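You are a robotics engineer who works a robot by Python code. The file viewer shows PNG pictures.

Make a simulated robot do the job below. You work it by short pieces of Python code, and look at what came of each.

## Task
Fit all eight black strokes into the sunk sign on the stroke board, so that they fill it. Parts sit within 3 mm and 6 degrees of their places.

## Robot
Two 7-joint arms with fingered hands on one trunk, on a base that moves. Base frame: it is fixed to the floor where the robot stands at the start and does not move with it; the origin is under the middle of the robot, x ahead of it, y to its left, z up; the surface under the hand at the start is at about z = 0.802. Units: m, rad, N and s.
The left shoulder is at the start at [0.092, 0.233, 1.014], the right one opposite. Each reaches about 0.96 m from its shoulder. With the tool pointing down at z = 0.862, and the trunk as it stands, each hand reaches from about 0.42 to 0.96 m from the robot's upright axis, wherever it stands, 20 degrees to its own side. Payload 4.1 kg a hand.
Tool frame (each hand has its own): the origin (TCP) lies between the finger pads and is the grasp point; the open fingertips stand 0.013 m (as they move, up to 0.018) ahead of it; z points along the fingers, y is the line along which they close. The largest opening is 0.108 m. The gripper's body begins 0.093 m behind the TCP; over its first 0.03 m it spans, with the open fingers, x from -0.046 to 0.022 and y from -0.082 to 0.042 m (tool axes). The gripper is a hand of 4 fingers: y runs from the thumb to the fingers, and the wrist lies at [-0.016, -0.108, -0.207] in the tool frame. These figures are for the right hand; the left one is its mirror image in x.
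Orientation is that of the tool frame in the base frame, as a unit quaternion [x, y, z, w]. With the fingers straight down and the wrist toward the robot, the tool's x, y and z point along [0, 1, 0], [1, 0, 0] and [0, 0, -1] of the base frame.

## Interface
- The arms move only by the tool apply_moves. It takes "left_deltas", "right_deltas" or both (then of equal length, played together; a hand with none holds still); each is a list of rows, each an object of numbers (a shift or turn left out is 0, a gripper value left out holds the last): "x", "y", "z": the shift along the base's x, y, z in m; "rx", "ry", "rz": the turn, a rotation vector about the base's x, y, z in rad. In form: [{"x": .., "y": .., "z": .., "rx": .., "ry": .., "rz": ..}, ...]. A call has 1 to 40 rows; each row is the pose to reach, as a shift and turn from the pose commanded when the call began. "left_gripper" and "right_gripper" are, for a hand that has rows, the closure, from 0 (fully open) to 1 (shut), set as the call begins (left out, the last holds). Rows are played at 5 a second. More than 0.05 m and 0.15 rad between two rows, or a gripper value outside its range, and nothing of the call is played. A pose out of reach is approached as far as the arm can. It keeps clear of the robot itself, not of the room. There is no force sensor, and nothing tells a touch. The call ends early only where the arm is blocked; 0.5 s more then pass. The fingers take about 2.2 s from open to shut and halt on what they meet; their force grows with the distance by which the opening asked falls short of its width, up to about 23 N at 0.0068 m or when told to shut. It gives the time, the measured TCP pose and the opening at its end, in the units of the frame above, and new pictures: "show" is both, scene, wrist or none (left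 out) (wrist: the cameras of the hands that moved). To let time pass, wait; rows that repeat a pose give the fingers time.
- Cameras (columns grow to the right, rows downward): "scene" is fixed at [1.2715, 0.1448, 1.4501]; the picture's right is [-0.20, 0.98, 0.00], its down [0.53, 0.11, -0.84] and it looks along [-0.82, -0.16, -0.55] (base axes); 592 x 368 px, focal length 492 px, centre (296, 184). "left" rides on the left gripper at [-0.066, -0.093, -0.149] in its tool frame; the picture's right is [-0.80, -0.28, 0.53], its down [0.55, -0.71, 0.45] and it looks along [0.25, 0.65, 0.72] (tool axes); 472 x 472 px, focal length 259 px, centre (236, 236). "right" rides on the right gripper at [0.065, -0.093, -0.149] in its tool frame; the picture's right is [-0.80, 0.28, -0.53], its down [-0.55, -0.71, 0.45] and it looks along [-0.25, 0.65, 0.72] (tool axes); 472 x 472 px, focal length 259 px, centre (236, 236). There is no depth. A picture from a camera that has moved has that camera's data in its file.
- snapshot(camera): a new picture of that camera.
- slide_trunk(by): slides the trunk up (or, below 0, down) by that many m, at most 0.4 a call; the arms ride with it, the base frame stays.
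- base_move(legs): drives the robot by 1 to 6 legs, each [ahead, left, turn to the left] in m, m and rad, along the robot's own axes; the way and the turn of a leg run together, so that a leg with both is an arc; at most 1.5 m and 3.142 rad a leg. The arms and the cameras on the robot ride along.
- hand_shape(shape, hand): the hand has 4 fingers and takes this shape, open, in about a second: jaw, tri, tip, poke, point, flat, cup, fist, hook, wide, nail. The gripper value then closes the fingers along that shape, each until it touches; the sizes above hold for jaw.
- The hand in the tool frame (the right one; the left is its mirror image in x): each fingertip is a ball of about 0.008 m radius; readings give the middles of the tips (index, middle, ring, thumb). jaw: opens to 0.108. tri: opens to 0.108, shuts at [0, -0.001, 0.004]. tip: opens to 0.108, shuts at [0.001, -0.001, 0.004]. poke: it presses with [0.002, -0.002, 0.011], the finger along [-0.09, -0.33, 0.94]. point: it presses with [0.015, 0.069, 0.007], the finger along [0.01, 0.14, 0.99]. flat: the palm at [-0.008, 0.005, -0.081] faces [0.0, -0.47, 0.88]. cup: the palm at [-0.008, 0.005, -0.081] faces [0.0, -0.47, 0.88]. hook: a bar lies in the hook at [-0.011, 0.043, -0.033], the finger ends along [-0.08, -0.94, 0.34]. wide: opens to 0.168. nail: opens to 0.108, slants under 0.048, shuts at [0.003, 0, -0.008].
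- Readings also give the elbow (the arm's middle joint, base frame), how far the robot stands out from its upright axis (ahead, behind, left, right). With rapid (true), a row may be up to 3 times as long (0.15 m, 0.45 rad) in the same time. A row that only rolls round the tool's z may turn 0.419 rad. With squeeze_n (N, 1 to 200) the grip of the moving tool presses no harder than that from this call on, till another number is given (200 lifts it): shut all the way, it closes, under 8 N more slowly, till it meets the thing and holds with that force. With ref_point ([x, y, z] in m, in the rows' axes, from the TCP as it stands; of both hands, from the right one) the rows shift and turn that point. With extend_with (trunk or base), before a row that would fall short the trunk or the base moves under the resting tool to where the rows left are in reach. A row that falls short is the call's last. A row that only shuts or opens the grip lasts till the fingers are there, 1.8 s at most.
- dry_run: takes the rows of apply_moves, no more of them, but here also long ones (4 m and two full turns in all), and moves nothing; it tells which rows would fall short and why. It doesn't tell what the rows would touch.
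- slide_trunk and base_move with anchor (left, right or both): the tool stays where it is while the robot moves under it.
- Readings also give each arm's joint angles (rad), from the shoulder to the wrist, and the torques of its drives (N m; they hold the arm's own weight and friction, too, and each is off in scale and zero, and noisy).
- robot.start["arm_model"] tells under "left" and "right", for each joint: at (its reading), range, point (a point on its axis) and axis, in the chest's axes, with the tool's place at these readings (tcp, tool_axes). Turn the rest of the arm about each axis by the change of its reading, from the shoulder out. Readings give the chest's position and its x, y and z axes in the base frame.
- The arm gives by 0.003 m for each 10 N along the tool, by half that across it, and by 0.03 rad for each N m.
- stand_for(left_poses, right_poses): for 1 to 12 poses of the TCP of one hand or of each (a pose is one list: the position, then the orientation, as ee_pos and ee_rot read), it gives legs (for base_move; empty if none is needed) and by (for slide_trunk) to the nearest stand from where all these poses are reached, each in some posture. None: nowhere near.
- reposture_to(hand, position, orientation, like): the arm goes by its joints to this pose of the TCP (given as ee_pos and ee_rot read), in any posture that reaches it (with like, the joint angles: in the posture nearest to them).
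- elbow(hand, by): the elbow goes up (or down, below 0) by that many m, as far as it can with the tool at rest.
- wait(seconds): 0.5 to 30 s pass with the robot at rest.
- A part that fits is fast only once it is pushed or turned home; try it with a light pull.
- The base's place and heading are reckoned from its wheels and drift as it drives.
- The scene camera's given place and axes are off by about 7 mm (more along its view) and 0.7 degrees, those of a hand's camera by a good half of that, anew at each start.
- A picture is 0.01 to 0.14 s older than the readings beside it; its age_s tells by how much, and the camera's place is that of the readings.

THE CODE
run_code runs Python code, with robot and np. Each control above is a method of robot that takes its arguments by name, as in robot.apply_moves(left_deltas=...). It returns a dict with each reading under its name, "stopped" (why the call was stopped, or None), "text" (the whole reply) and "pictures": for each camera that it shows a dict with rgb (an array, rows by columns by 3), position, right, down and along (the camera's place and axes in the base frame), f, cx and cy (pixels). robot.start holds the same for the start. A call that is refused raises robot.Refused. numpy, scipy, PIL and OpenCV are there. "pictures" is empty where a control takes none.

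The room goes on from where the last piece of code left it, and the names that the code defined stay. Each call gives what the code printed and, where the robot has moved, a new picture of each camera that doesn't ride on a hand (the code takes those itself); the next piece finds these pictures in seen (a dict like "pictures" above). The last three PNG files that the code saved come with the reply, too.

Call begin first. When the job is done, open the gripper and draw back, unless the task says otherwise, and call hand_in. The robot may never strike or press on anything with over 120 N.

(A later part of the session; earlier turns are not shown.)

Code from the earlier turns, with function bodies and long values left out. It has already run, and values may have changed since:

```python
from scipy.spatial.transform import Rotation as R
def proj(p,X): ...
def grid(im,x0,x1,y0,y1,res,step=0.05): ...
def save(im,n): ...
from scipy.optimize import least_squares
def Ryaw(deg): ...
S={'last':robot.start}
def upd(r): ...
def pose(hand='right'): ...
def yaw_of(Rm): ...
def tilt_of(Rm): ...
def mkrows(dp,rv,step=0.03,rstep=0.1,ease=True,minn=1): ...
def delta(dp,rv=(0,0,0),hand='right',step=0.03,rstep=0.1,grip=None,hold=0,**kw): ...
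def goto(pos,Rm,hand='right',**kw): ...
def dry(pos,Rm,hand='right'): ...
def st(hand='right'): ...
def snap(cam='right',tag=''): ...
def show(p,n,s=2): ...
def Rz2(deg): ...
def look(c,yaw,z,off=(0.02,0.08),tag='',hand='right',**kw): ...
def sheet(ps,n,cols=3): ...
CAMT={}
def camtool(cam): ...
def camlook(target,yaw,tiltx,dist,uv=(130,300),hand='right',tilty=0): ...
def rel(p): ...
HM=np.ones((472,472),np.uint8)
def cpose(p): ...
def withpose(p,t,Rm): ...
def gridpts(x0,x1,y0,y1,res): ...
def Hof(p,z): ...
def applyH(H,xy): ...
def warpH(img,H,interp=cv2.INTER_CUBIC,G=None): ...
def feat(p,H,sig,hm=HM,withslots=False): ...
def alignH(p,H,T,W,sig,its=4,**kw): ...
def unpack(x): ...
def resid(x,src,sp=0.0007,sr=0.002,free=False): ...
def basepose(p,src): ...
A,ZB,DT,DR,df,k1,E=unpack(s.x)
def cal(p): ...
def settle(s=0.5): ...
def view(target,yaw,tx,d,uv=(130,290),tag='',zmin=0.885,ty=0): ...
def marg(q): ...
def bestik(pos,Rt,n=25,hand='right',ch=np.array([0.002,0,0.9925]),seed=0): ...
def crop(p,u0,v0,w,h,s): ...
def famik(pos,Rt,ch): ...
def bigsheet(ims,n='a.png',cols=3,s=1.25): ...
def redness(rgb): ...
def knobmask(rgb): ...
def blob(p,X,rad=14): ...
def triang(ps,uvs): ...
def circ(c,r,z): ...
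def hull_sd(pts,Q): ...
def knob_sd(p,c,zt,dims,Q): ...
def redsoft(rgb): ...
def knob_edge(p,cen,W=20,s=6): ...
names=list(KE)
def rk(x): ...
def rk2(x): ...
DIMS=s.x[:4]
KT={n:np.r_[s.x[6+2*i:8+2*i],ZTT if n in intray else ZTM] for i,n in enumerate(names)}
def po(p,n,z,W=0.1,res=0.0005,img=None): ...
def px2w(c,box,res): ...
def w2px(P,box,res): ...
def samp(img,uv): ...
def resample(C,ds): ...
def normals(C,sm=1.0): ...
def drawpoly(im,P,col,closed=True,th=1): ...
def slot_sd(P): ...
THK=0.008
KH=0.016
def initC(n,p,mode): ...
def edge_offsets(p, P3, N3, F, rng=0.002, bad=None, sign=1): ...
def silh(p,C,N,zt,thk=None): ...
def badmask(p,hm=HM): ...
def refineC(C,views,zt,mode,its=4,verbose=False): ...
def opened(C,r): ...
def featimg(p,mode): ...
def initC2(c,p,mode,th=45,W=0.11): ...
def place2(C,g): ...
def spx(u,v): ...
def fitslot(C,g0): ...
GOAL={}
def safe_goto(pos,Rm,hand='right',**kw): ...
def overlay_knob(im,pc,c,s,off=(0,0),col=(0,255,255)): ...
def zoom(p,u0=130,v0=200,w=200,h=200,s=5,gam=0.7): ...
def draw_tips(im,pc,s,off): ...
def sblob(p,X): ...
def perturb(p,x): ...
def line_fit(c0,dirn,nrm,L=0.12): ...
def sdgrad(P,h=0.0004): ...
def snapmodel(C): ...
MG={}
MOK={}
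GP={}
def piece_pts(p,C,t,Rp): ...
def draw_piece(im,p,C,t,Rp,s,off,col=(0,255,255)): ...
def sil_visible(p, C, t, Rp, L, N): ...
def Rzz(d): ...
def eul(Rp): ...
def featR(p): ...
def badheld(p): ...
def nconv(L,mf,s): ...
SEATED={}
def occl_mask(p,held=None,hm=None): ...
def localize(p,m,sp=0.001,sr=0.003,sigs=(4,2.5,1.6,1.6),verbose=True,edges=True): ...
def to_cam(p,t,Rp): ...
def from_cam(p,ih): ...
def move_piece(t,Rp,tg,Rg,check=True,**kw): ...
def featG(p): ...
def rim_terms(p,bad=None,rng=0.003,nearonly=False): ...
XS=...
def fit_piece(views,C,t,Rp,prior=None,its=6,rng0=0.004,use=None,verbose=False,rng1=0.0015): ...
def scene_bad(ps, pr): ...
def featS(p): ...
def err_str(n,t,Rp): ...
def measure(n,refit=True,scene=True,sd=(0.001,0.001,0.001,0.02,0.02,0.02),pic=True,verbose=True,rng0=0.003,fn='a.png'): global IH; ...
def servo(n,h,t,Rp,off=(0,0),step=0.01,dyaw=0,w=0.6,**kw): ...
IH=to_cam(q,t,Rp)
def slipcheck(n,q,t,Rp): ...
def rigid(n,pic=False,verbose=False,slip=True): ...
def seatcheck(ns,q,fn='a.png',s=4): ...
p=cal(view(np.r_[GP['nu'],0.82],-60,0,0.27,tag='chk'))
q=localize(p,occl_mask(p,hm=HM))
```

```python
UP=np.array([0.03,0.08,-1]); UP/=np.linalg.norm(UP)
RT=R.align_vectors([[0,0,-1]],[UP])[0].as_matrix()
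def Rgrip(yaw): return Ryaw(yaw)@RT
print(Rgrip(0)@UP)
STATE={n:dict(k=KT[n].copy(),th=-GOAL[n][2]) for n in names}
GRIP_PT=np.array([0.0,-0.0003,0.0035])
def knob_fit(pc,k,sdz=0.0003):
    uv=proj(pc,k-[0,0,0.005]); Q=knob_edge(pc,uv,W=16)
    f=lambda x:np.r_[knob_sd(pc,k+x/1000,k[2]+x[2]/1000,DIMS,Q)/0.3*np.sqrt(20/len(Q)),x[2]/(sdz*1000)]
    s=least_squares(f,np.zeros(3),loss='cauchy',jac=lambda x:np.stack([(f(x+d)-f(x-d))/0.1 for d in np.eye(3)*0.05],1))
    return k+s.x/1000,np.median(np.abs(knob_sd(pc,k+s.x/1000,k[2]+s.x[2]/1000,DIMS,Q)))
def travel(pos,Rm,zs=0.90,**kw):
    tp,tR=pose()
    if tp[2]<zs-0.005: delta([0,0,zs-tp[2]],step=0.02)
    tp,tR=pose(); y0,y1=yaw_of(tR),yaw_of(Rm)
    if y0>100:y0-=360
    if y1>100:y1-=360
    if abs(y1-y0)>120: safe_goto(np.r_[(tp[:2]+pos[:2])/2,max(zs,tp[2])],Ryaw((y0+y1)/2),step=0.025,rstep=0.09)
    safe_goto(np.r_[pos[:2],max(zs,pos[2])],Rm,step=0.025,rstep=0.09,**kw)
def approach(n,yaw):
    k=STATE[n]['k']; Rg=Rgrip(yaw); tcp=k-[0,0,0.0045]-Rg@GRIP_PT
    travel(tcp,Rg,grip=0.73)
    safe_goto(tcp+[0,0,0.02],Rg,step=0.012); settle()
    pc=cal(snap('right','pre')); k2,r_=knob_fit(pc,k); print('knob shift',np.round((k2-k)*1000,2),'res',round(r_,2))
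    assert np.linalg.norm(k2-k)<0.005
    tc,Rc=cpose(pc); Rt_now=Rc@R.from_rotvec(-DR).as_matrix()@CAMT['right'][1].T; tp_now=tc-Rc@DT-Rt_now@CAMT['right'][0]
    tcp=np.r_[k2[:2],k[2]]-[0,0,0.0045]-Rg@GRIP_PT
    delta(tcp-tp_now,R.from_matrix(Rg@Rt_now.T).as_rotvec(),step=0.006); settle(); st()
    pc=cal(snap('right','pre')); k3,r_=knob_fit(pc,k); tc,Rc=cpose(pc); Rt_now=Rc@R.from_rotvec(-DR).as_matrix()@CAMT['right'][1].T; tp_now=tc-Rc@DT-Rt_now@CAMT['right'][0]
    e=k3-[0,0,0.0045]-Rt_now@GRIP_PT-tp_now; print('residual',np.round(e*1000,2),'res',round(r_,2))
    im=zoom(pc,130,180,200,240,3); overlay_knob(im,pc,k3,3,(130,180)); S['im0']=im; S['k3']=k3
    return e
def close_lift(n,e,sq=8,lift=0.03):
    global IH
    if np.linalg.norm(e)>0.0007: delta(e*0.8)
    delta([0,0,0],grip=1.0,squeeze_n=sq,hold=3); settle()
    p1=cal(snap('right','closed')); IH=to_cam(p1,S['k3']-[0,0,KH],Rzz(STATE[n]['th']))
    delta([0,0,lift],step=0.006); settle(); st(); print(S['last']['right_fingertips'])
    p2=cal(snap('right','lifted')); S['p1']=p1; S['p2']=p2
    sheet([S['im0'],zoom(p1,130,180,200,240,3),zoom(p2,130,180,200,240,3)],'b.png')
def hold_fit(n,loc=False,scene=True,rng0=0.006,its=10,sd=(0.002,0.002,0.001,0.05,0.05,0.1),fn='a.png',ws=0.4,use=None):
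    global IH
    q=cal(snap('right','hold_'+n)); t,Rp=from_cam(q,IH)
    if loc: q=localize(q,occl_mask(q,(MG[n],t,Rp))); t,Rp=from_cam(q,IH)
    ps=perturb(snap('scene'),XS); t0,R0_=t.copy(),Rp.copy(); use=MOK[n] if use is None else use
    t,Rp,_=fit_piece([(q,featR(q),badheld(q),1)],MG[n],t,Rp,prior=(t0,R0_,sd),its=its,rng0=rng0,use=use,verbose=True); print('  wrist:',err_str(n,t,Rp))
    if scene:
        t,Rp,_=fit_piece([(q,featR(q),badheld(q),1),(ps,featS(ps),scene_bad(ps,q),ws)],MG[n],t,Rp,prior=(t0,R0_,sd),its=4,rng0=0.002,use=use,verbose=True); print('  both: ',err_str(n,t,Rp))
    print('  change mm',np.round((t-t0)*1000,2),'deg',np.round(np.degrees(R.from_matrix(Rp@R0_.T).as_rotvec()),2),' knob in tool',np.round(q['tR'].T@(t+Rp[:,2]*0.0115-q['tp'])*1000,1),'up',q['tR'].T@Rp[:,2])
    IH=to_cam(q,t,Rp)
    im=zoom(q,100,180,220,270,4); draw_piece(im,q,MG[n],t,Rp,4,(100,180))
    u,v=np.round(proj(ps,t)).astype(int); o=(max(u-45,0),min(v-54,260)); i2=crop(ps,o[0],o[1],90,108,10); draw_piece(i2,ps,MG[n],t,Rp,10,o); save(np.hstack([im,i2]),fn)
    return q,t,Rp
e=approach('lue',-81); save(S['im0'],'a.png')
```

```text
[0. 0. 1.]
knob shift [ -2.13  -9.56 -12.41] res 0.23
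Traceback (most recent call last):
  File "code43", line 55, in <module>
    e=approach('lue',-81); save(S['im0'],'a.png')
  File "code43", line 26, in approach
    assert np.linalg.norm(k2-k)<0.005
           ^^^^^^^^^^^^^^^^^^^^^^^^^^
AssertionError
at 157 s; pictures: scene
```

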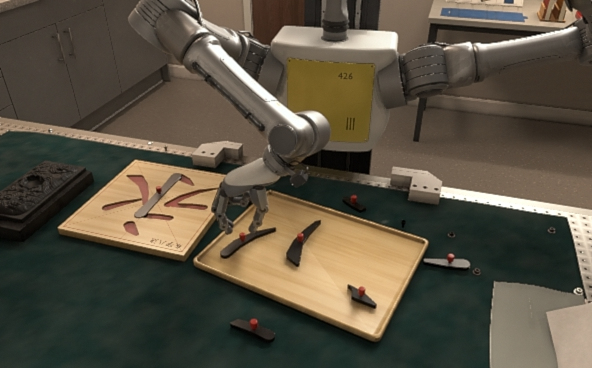

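```python
def knob_fit(pc,k):
    uv=proj(pc,k-[0,0,0.005]); Q=knob_edge(pc,uv,W=16)
    f=lambda x:knob_sd(pc,k[:2]+x/1000,k[2],DIMS,Q)/0.4
    x=np.zeros(2)
    for ls in ('linear','cauchy'): x=least_squares(f,x,loss=ls,jac=lambda x:np.stack([(f(x+d)-f(x-d))/0.1 for d in np.eye(2)*0.05],1)).x
    return k+np.r_[x/1000,0],np.median(np.abs(f(x)))*0.4
def cam2tool(pc):
    tc,Rc=cpose(pc); Rt_now=Rc@R.from_rotvec(-DR).as_matrix()@CAMT['right'][1].T; return tc-Rc@DT-Rt_now@CAMT['right'][0],Rt_now
def approach(n,yaw,skip=False):
    k=STATE[n]['k']; Rg=Rgrip(yaw); tcp=k-[0,0,0.0045]-Rg@GRIP_PT
    if not skip:
        travel(tcp,Rg,grip=0.73)
        safe_goto(tcp+[0,0,0.02],Rg,step=0.012); settle()
    pc=cal(snap('right','pre')); k2,r_=knob_fit(pc,k); print('knob shift',np.round((k2-k)*1000,2),'res',round(r_,2))
    assert np.linalg.norm(k2-k)<0.005
    tp_now,Rt_now=cam2tool(pc); tcp=k2-[0,0,0.0045]-Rg@GRIP_PT
    delta(tcp-tp_now,R.from_matrix(Rg@Rt_now.T).as_rotvec(),step=0.006); settle(); st()
    pc=cal(snap('right','pre')); k3,r_=knob_fit(pc,k); tp_now,Rt_now=cam2tool(pc)
    e=k3-[0,0,0.0045]-Rt_now@GRIP_PT-tp_now; print('residual',np.round(e*1000,2),'res',round(r_,2))
    im=zoom(pc,130,180,200,240,3); overlay_knob(im,pc,k3,3,(130,180)); S['im0']=im; S['k3']=k3
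    return e
e=approach('lue',-81,skip=True); save(S['im0'],'a.png')
```

```text
knob shift [ 0.68 -0.76  0.  ] res 0.39
t 158.6 right [ 0.5475 -0.1091  0.8321] yaw -81.39 tilt 4.67 w 0.028 q [2.049, 0.602, -1.955, 1.669, -1.381, 1.665, -0.449] elb [0.4287, -0.2608, 1.2064] chest [0.0031, 0.003, 0.9938]
residual [ 1.25 -0.19  0.37] res 0.31
at 159 s; pictures: scene, a.png
```

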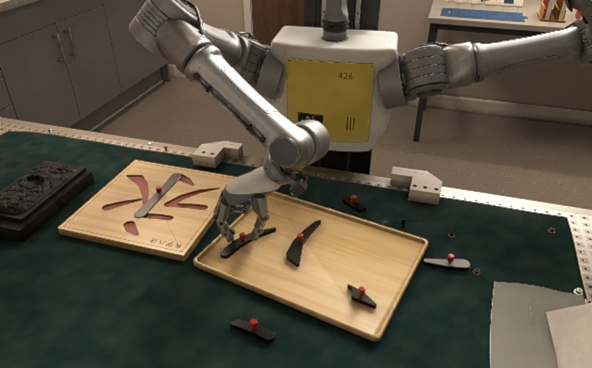

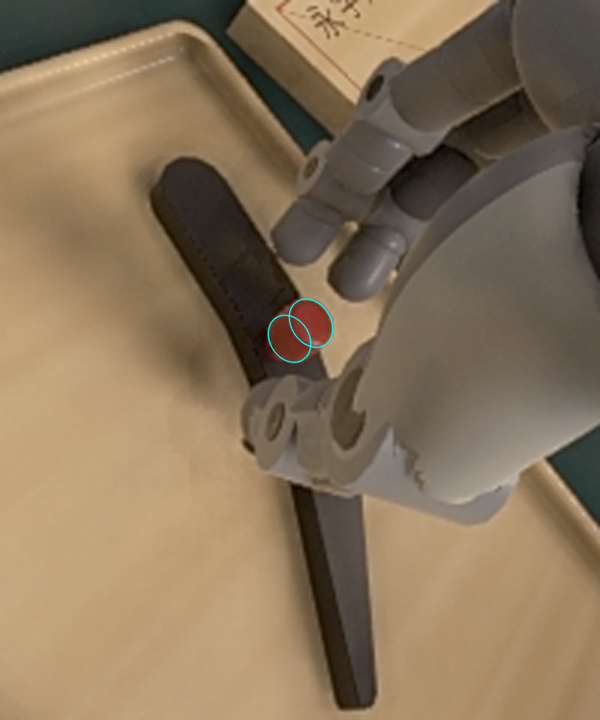

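```python
close_lift('lue',e)
q,t,Rp=hold_fit('lue')
settle(2.0); q,t,Rp=hold_fit('lue',rng0=0.003,its=5)
```

```text
t 164.2 right [ 0.5488 -0.1087  0.8618] yaw -81.50 tilt 4.67 w 0.0032 q [2.101, 0.627, -1.953, 1.662, -1.349, 1.689, -0.494] elb [0.4149, -0.2669, 1.2252] chest [0.003, 0.0029, 0.9937]
[[0.0089, 0.0066, 0.0038], [-0.0099, 0.0094, 0.0047], [-0.0276, -0.0046, -0.0705], [0.0004, -0.0105, 0.0031]]
  fit n [229] mad 0.04 mm grow [0.02] sd mm [0.42 0.26 0.55] deg [1.09 0.9  0.64]
  wrist: bottom off mm [125.66 165.9 ]  height 20.22  eul [ 1.35 -2.69 -2.73]
  fit n [229, 186] mad 0.06 mm grow [-0.   -0.11] sd mm [0.16 0.24 0.29] deg [0.6  0.61 0.22]
  both:  bottom off mm [125.88 166.08]  height 20.58  eul [ 1.98 -2.27 -3.16]
  change mm [ 1.16 -1.25  0.87] deg [ 2.04 -2.23 -9.86]  knob in tool [-0.2  2.1  2.3] up [-0.0174  0.1021 -0.9946]
  fit n [228] mad 0.04 mm grow [-0.03] sd mm [0.42 0.26 0.58] deg [1.09 0.89 0.62]
  wrist: bottom off mm [126.22 165.57]  height 20.65  eul [ 1.08 -2.06 -3.58]
  fit n [228, 181] mad 0.05 mm grow [-0.01 -0.07] sd mm [0.15 0.23 0.28] deg [0.6  0.63 0.21]
  both:  bottom off mm [126.03 165.48]  height 20.37  eul [ 0.57 -2.58 -3.16]
  change mm [ 0.11 -0.44 -0.2 ] deg [-1.43 -0.23 -0.07]  knob in tool [-0.2  2.3  2.5] up [-0.0177  0.0769 -0.9969]
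at 166 s; pictures: scene, b.png, a.png
```

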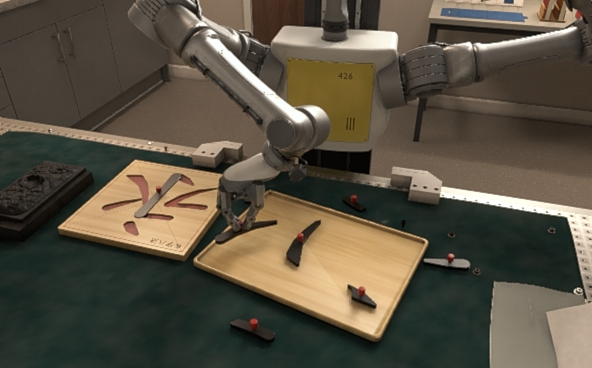

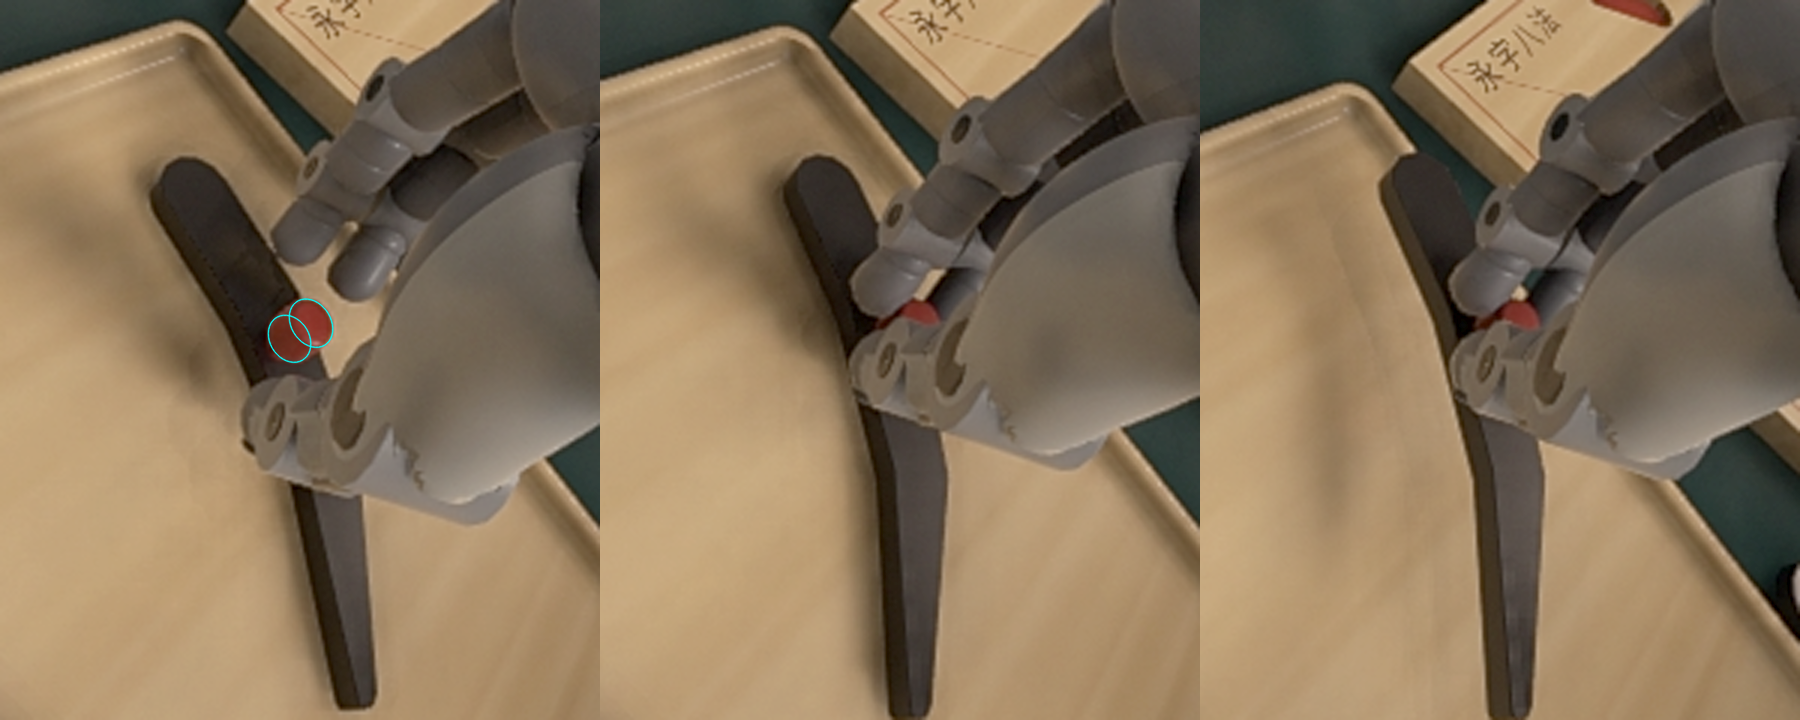

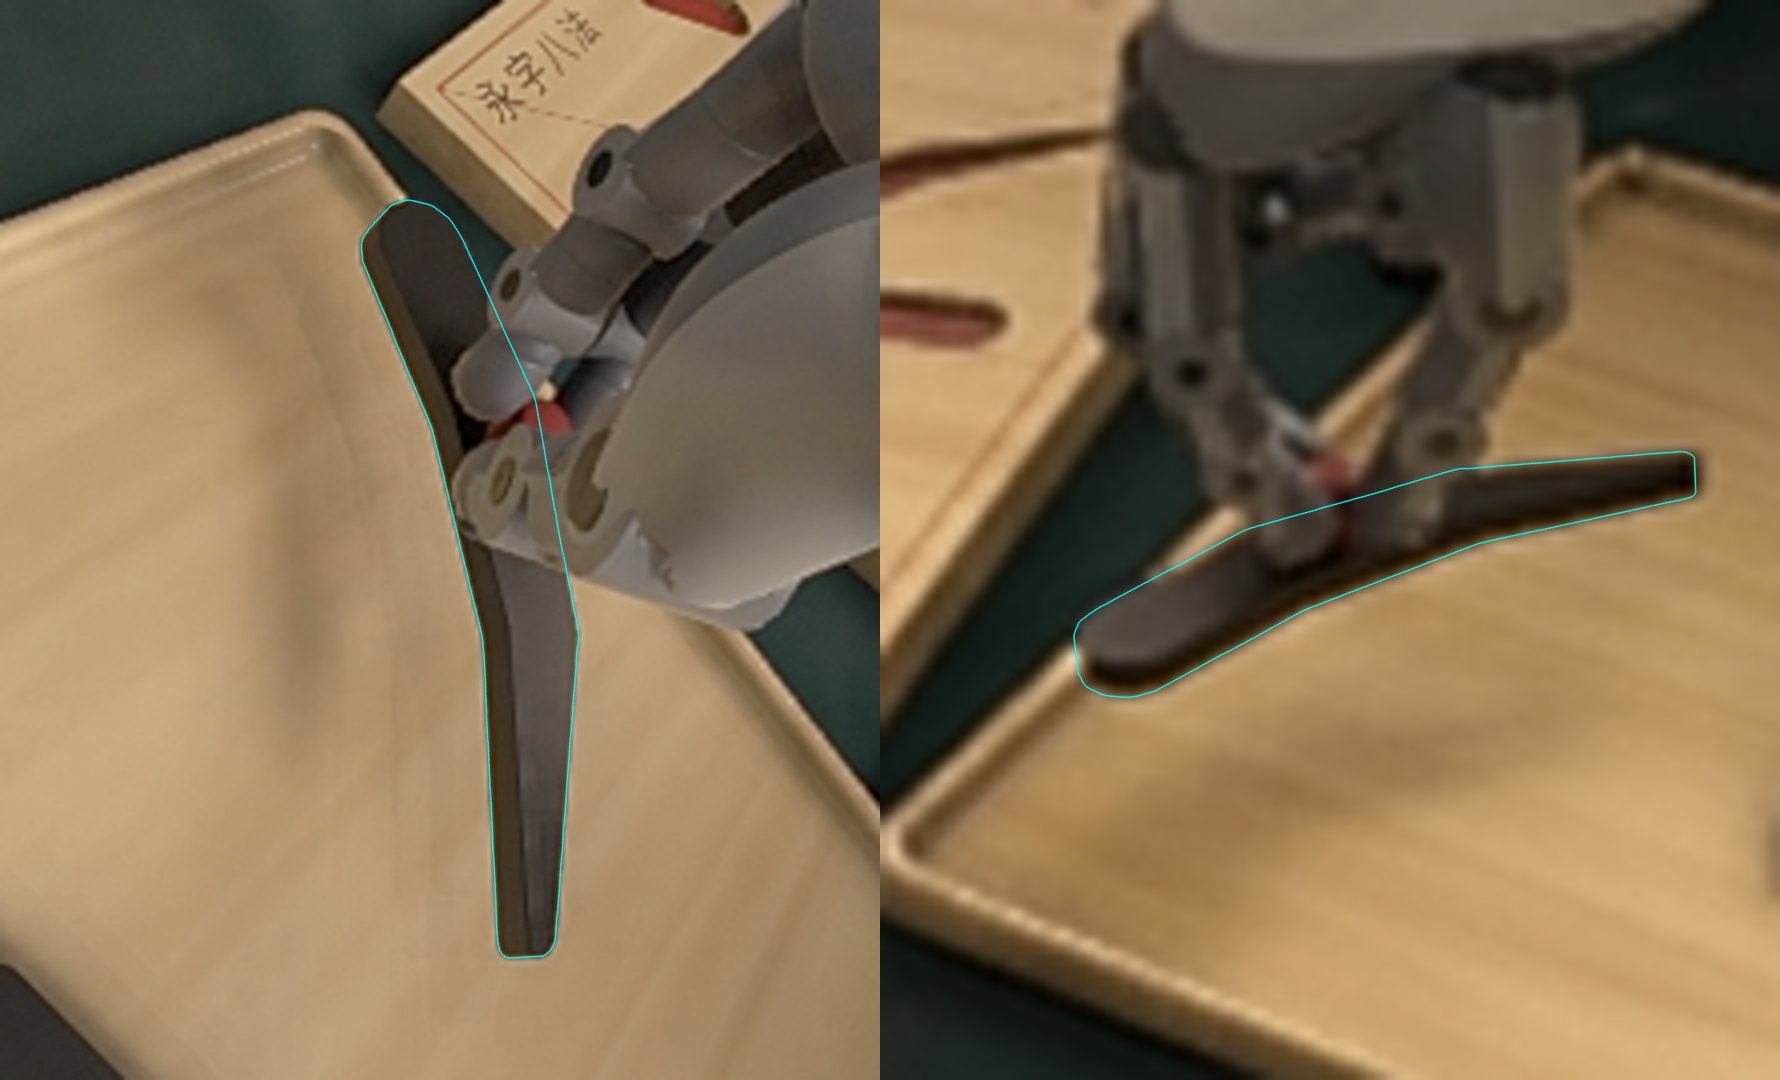

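```python
def carry(n,h=0.03):
    tp,tR=pose()
    if tp[2]<0.89: delta([0,0,0.893-tp[2]],step=0.012)
    t,Rp=from_cam(cal(snap('right')),IH)
    move_piece(t,Rp,np.r_[GP[n],ZB+0.05+THK],np.eye(3),step=0.02,rstep=0.07); st()
    t,Rp=from_cam(cal(snap('right')),IH)
    servo(n,h,t,Rp); st()
carry('lue')
q,t,Rp=hold_fit('lue',loc=True,rng0=0.003,its=5,fn='b.png')
servo('lue',0.014,t,Rp); st()
q,t,Rp=hold_fit('lue',loc=True,rng0=0.002,its=4,sd=(0.001,0.001,0.001,0.02,0.02,0.02))
```

```text
t 170.8 right [ 0.4237 -0.2743  0.8925] yaw -77.94 tilt 4.95 w 0.0031 q [2.229, 1.143, -2.033, 2.236, -1.452, 1.717, -0.506] elb [0.3137, -0.4385, 1.256] chest [0.0025, 0.0008, 0.9916]
t 172.9 right [ 0.4252 -0.2751  0.8722] yaw -77.94 tilt 4.41 w 0.003 q [2.183, 1.124, -2.04, 2.244, -1.484, 1.688, -0.468] elb [0.328, -0.4357, 1.2433] chest [0.0025, 0.0007, 0.9916]
  loc [-0.57  0.08 -0.44] mm [ 0.1 -1.4 -0. ] mrad n 29140 rms 0.0174 corr 0.97 sd [0.09 0.05 0.05 0.19 0.31 0.17]
  fit n [162] mad 0.05 mm grow [0.04] sd mm [0.49 0.31 0.64] deg [1.39 1.16 0.85]
  wrist: bottom off mm [-0.23  0.71]  height 30.29  eul [2.55 0.5  0.59]
  fit n [163, 147] mad 0.05 mm grow [ 0.03 -0.09] sd mm [0.24 0.28 0.44] deg [0.86 0.78 0.31]
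  both:  bottom off mm [-0.08  0.8 ]  height 30.48  eul [3.11 0.88 0.2 ]
  change mm [-0.06  0.41  0.09] deg [ 2.99  0.8  -0.02]  knob in tool [-1.3  1.1  2.7] up [-0.0159  0.1302 -0.9914]
t 174.4 right [ 0.4241 -0.274   0.8553] yaw -78.38 tilt 7.22 w 0.0031 q [2.159, 1.051, -2.07, 2.253, -1.508, 1.679, -0.38] elb [0.3466, -0.4133, 1.2413] chest [0.0019, 0.0009, 0.993]
  loc [-0.33 -0.02  0.15] mm [-0.1 -0.6 -0.8] mrad n 29229 rms 0.0199 corr 0.95 sd [0.08 0.04 0.04 0.17 0.27 0.17]
  fit n [204] mad 0.07 mm grow [0.05] sd mm [0.3  0.31 0.45] deg [0.78 0.65 0.47]
  wrist: bottom off mm [0.19 0.6 ]  height 14.28  eul [ 0.64 -1.02 -0.81]
  fit n [203, 182] mad 0.08 mm grow [ 0.07 -0.1 ] sd mm [0.15 0.24 0.26] deg [0.54 0.54 0.23]
  both:  bottom off mm [0.01 0.41]  height 13.98  eul [ 0.15 -1.33 -0.45]
  change mm [ 0.04 -0.01 -0.08] deg [-0.22 -1.25 -0.15]  knob in tool [-1.   1.5  2.4] up [-0.0359  0.1227 -0.9918]
at 174 s; pictures: scene, b.png, a.png
```

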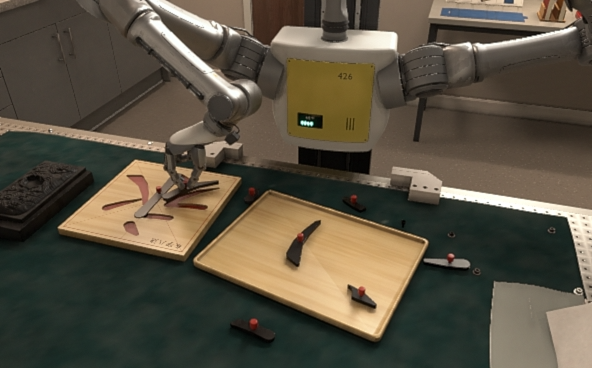

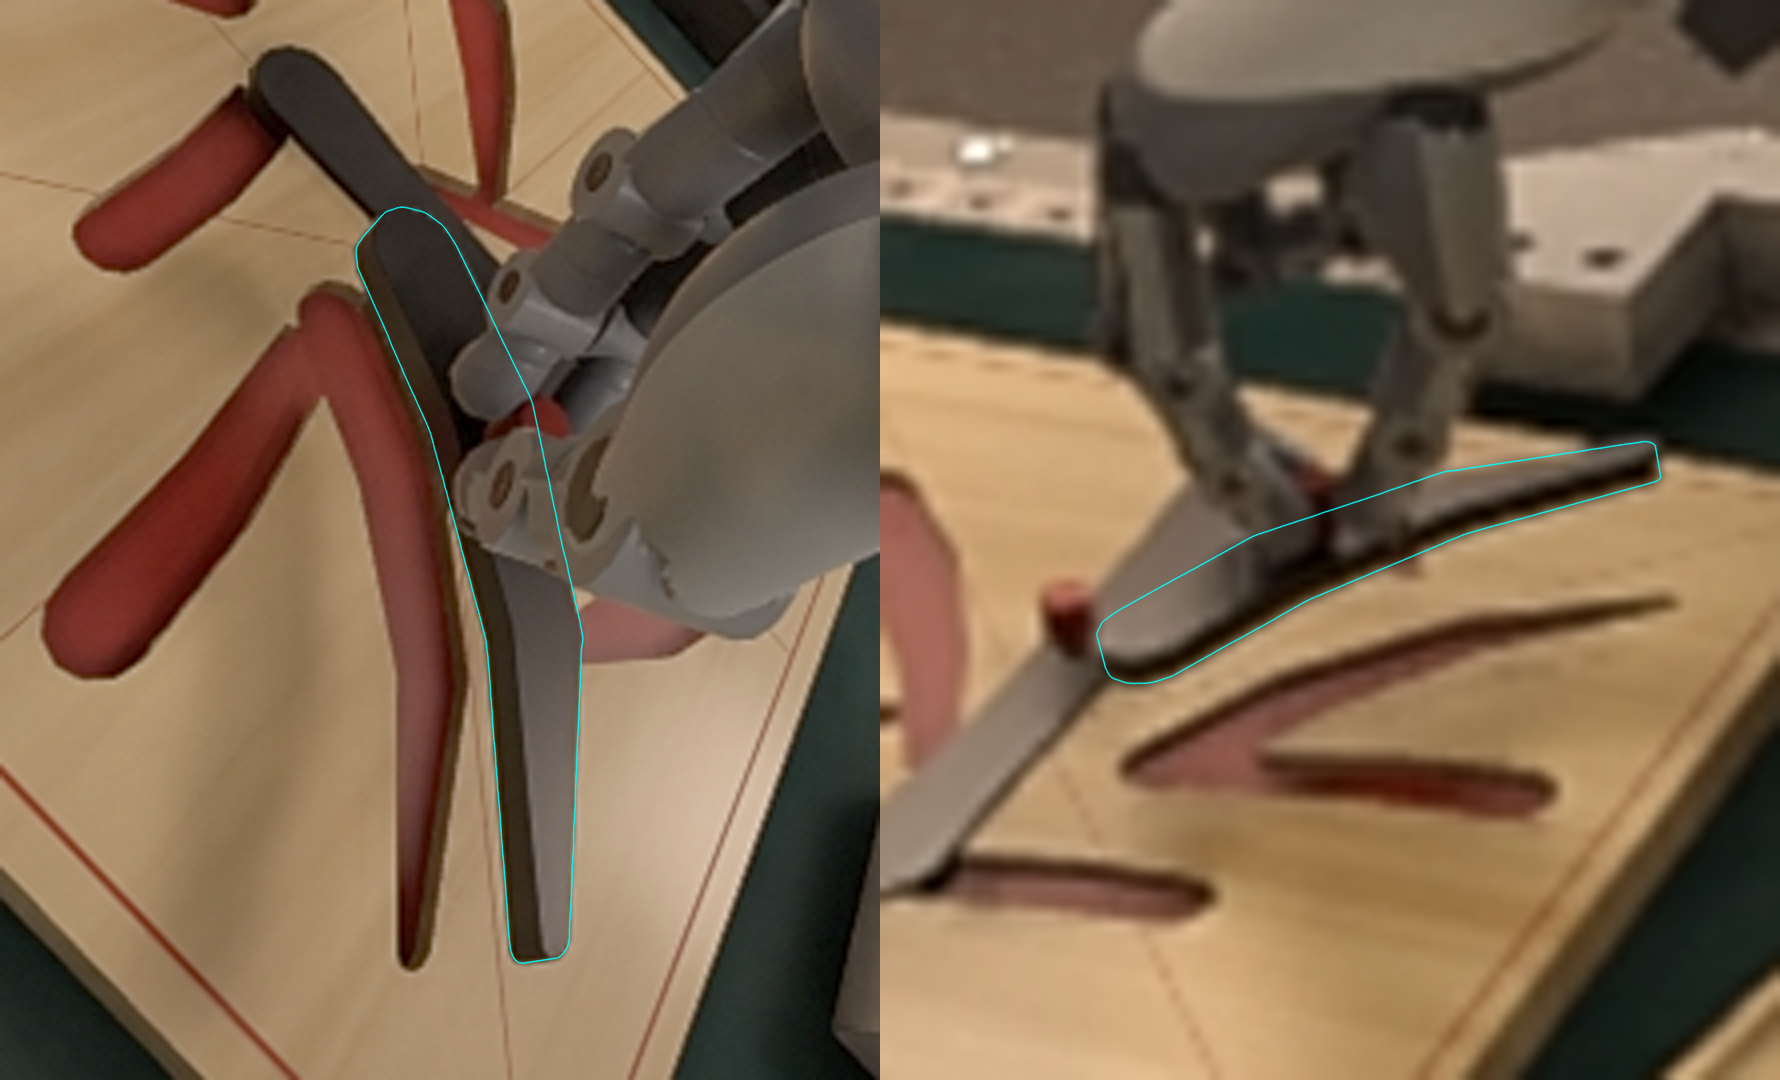

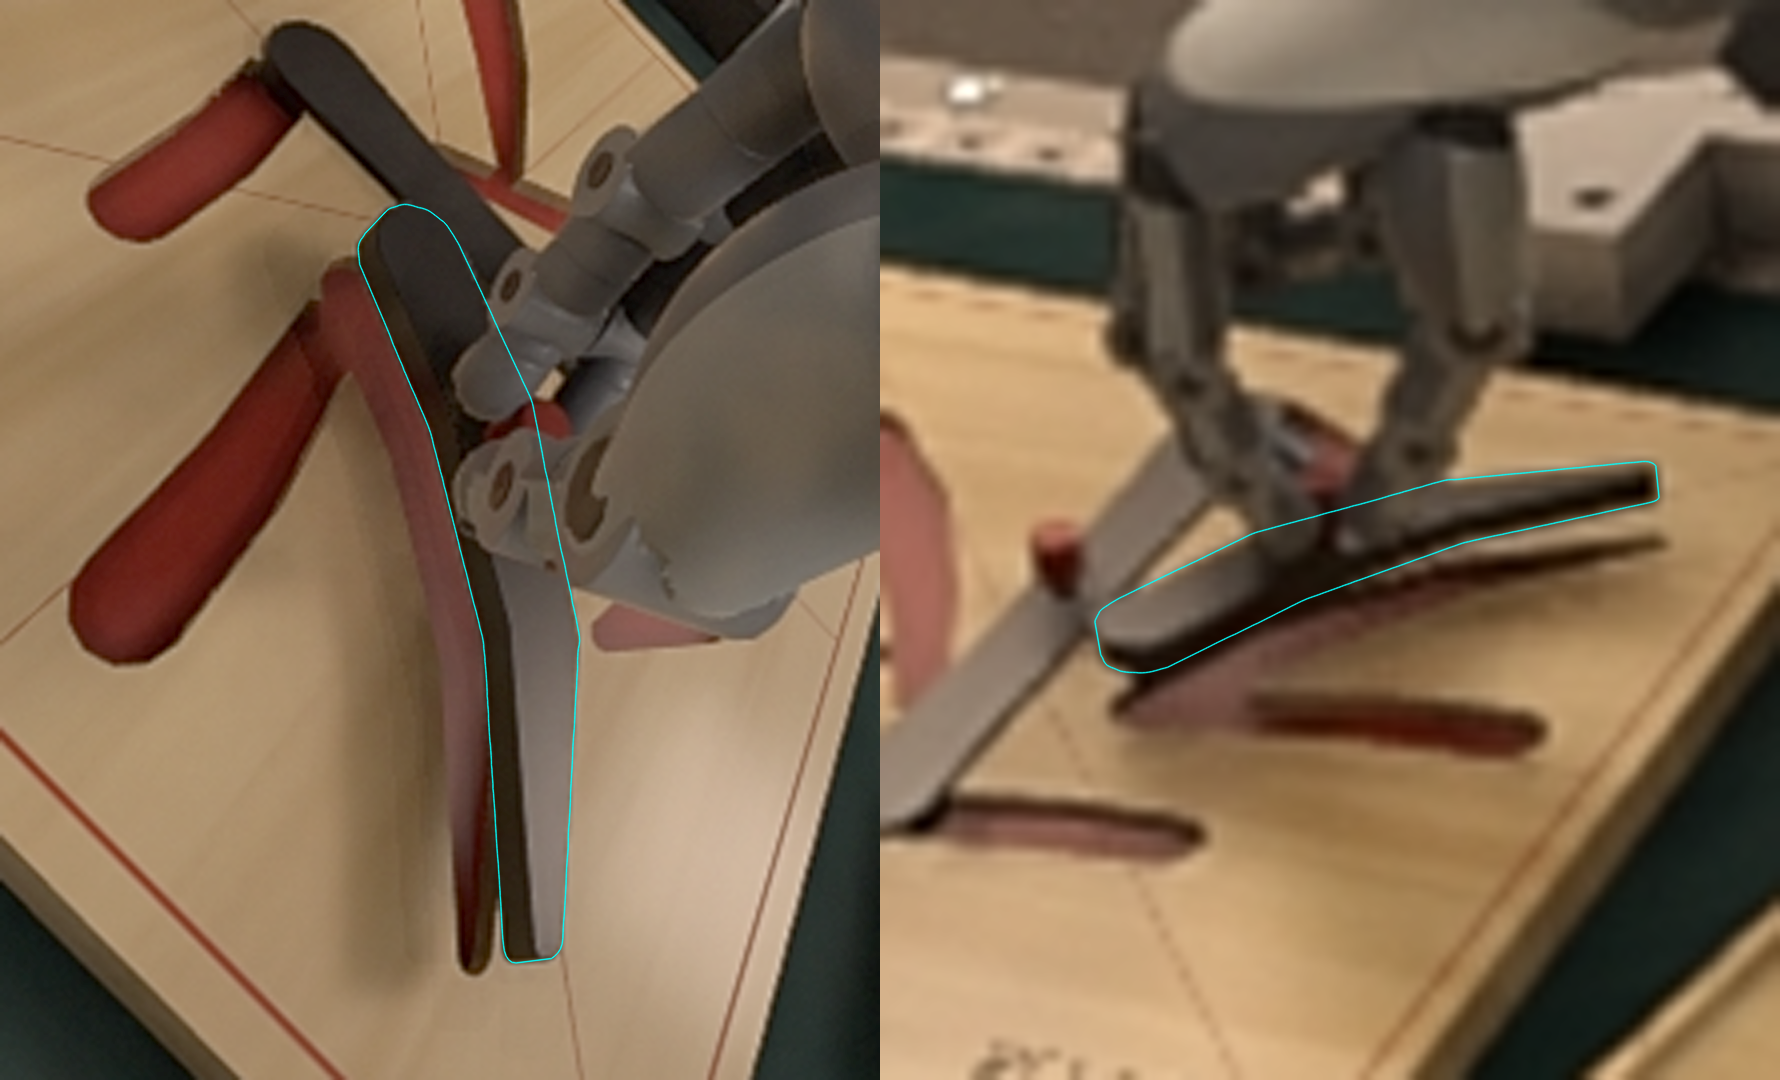

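```python
def trim(n,h,t,Rp,g=0.7,gt=0.5,off=(0,0),step=0.003,gz=1.0,gy=0.8):
    b=t-Rp[:,2]*THK; rv=-R.from_matrix(Rp).as_rotvec()*[gt,gt,gy]
    d=np.r_[(GP[n]+np.array(off)-b[:2])*g,(ZB+h-b[2])*gz]; tp,_=pose()
    dR=R.from_rotvec(rv); delta(b+d+dR.apply(tp-b)-tp,rv,step=step); settle()
def boff(n,t,Rp): b=t-Rp[:,2]*THK; return (b[:2]-GP[n])*1000,(b[2]-ZB)*1000
trim('lue',0.003,t,Rp,gt=0.7); q,t,Rp=rigid('lue')
for k in range(3):
    o,h=boff('lue',t,Rp)
    if np.linalg.norm(o)<0.35 and abs(eul(Rp)[2])<0.25: break
    trim('lue',0.0025,t,Rp,gt=0); q,t,Rp=rigid('lue')
q,t,Rp=rigid('lue',pic=True,slip=False)
```

```text
rigid: bottom off mm [-0.09 -0.79]  height 3.16  eul [-0.12 -0.41  0.03]
  far-edge offsets ['-0.93(27)', '-0.87(17)', '0.43(36)', '0.91(34)']
  rigid: bottom off mm [-0.06 -0.11]  height 2.62  eul [-0.11 -0.41  0.03]
  far-edge offsets ['-0.09(27)', '-0.05(17)', '-0.08(36)', '-0.08(36)']
  rigid: bottom off mm [-0.06 -0.12]  height 2.62  eul [-0.11 -0.41  0.03]
at 178 s; pictures: scene, a.png
```

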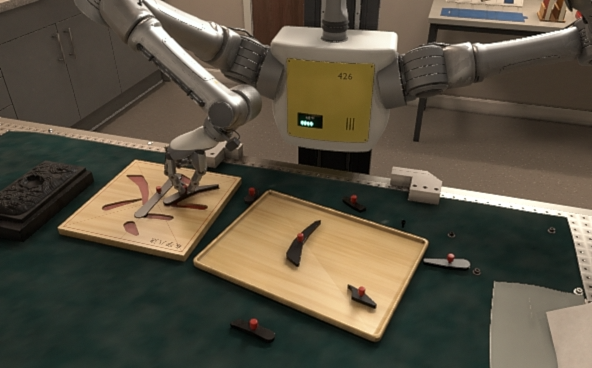

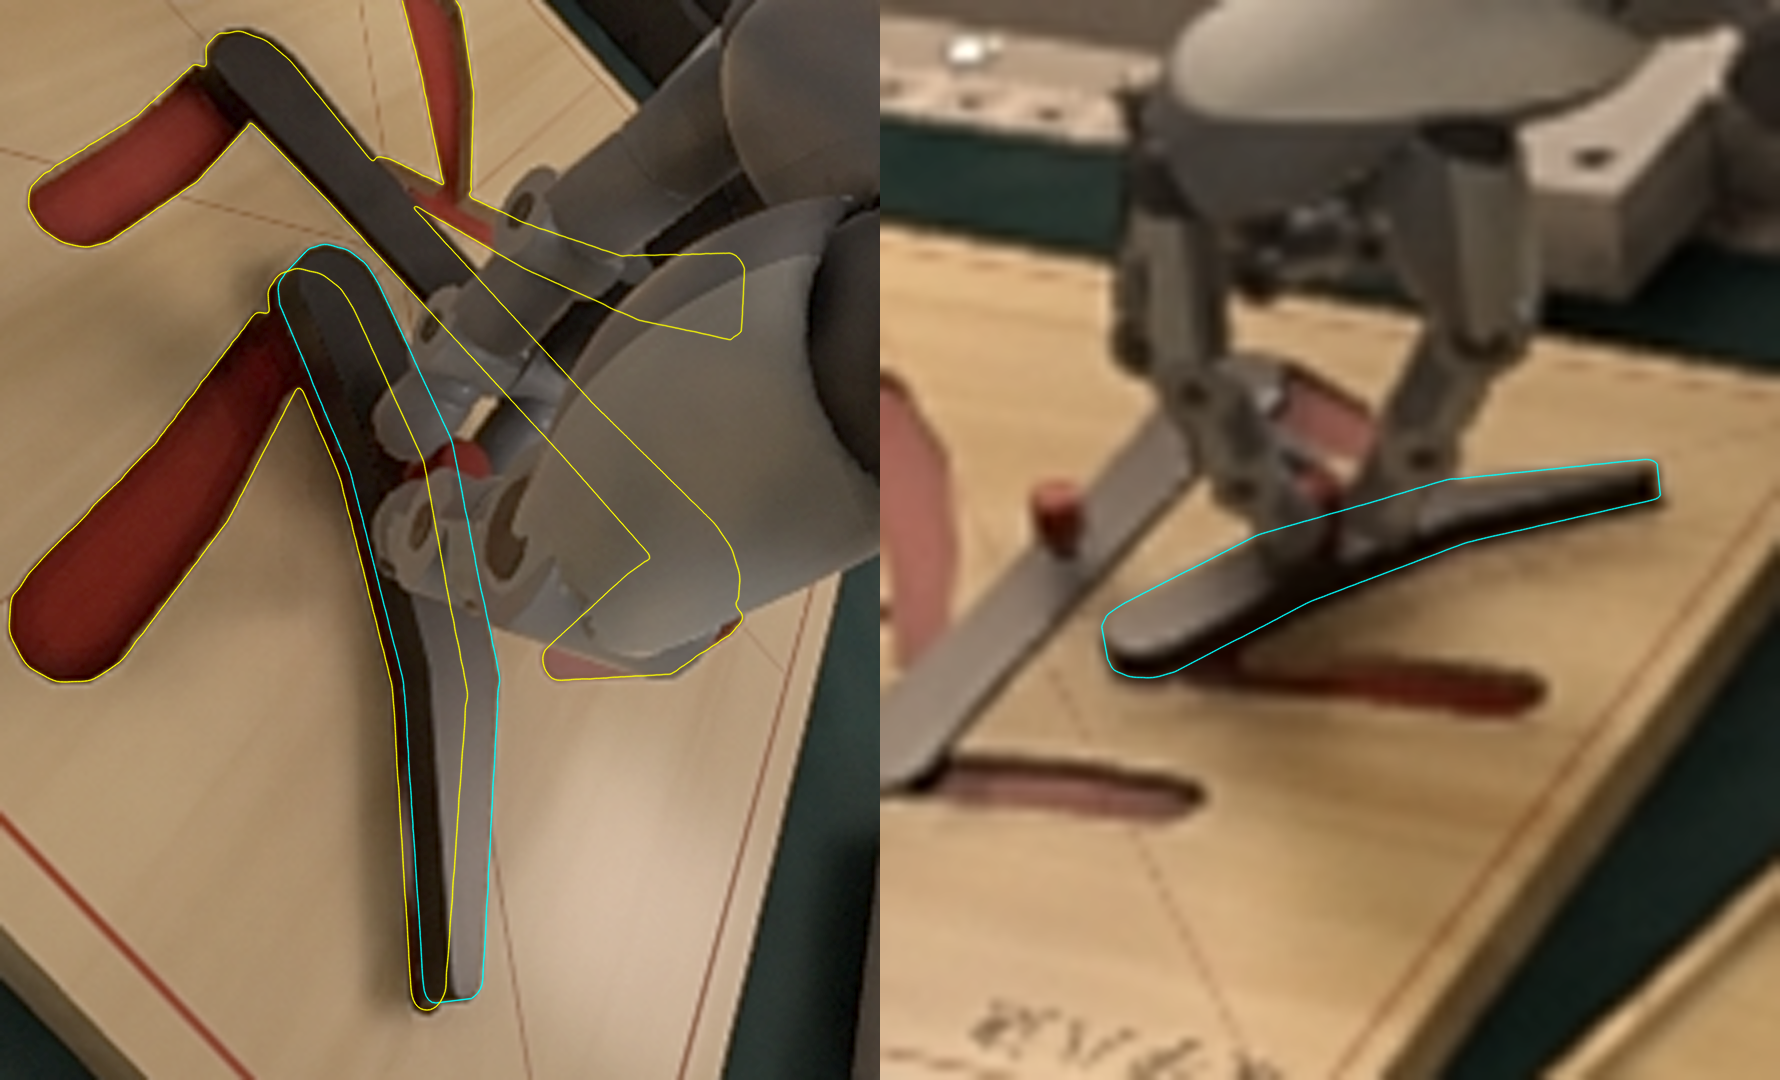

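```python
delta([0,0,-0.005],step=0.0012); settle(); q,t,Rp=rigid('lue',pic=True)
```

```text
rigid: bottom off mm [0.16 0.86]  height -3.00  eul [-0.11 -0.41  0.05]
  far-edge offsets ['-0.09(27)', '0.21(17)', '-0.09(36)', '-0.31(36)']
at 180 s; pictures: scene, a.png
```

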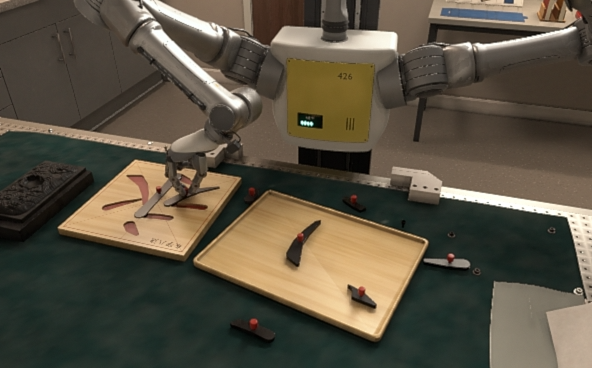

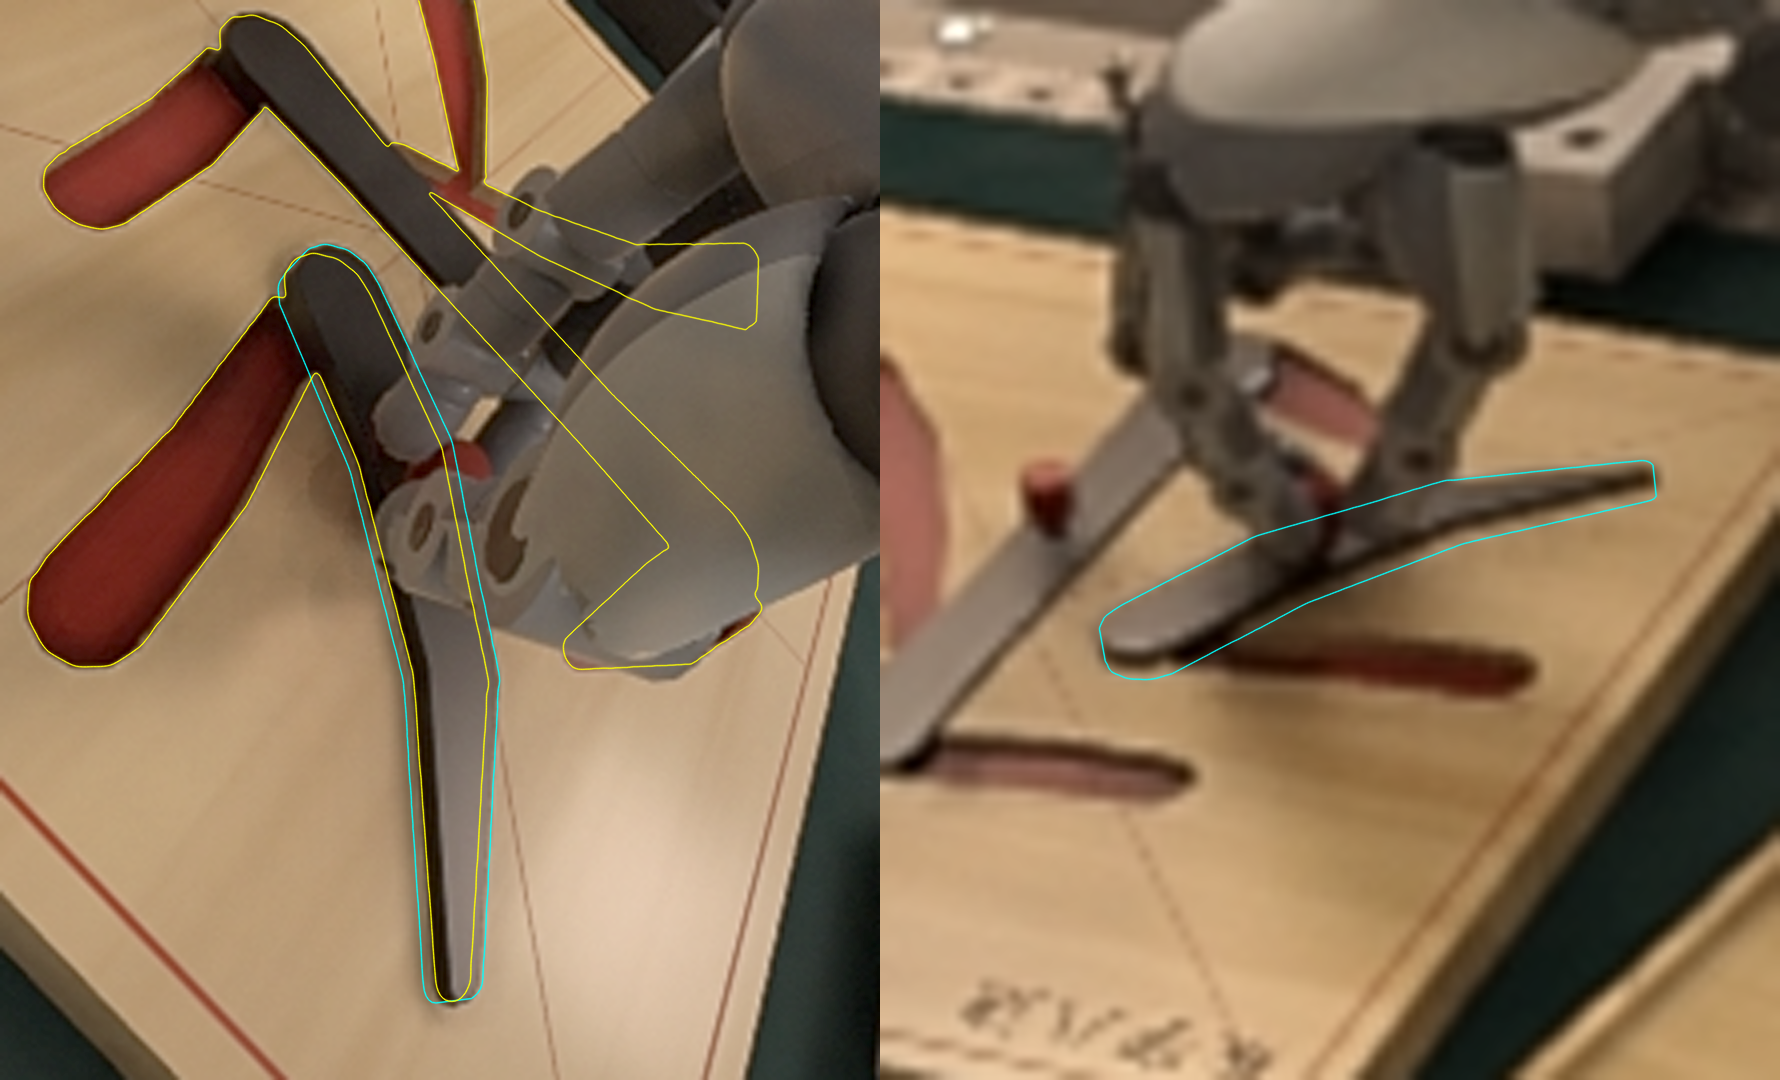

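```python
def finish(n,t,Rp,yawv=None,grip=0.79):
    trim(n,-0.0048,t,Rp,g=0.5,gt=0,gy=0,step=0.001); q,t,Rp=rigid(n)
    delta([0,0,0],grip=grip,hold=3)
    delta([0,0,0.03],step=0.008); SEATED[n]=True
    delta([0,0,0.04],grip=0.85)
def check(ns,yaw,d=0.27,tx=0,fn='a.png',s=4,uv=(130,290)):
    c=np.mean([GP[n] for n in ns],0)
    p=cal(view(np.r_[c,0.82],yaw,tx,d,tag='chk',uv=uv)); q=localize(p,occl_mask(p,hm=HM)); seatcheck(ns,q,fn,s); return q
finish('lue',t,Rp)
q=check(['lue','nu'],-85)
```

```text
rigid: bottom off mm [0.39 0.43]  height -4.65  eul [-0.11 -0.42  0.04]
  far-edge offsets ['-0.36(27)', '-0.08(17)', '0.02(36)', '-0.03(40)']
t 187.9 right [ 0.37   -0.3075  0.9242] yaw -85.30 tilt 0.23 w 0.0171 q [2.321, 1.368, -2.028, 2.342, -1.358, 1.794, -0.482] elb [0.2503, -0.5005, 1.2473] chest [0.0025, 0.0008, 0.9938]
  loc [ 0.28 -0.3   1.15] mm [-0.2  0.3  0.6] mrad n 28619 rms 0.0090 corr 0.99 sd [0.1  0.1  0.07 0.33 0.3  0.17]
at 188 s; pictures: scene, a.png
```

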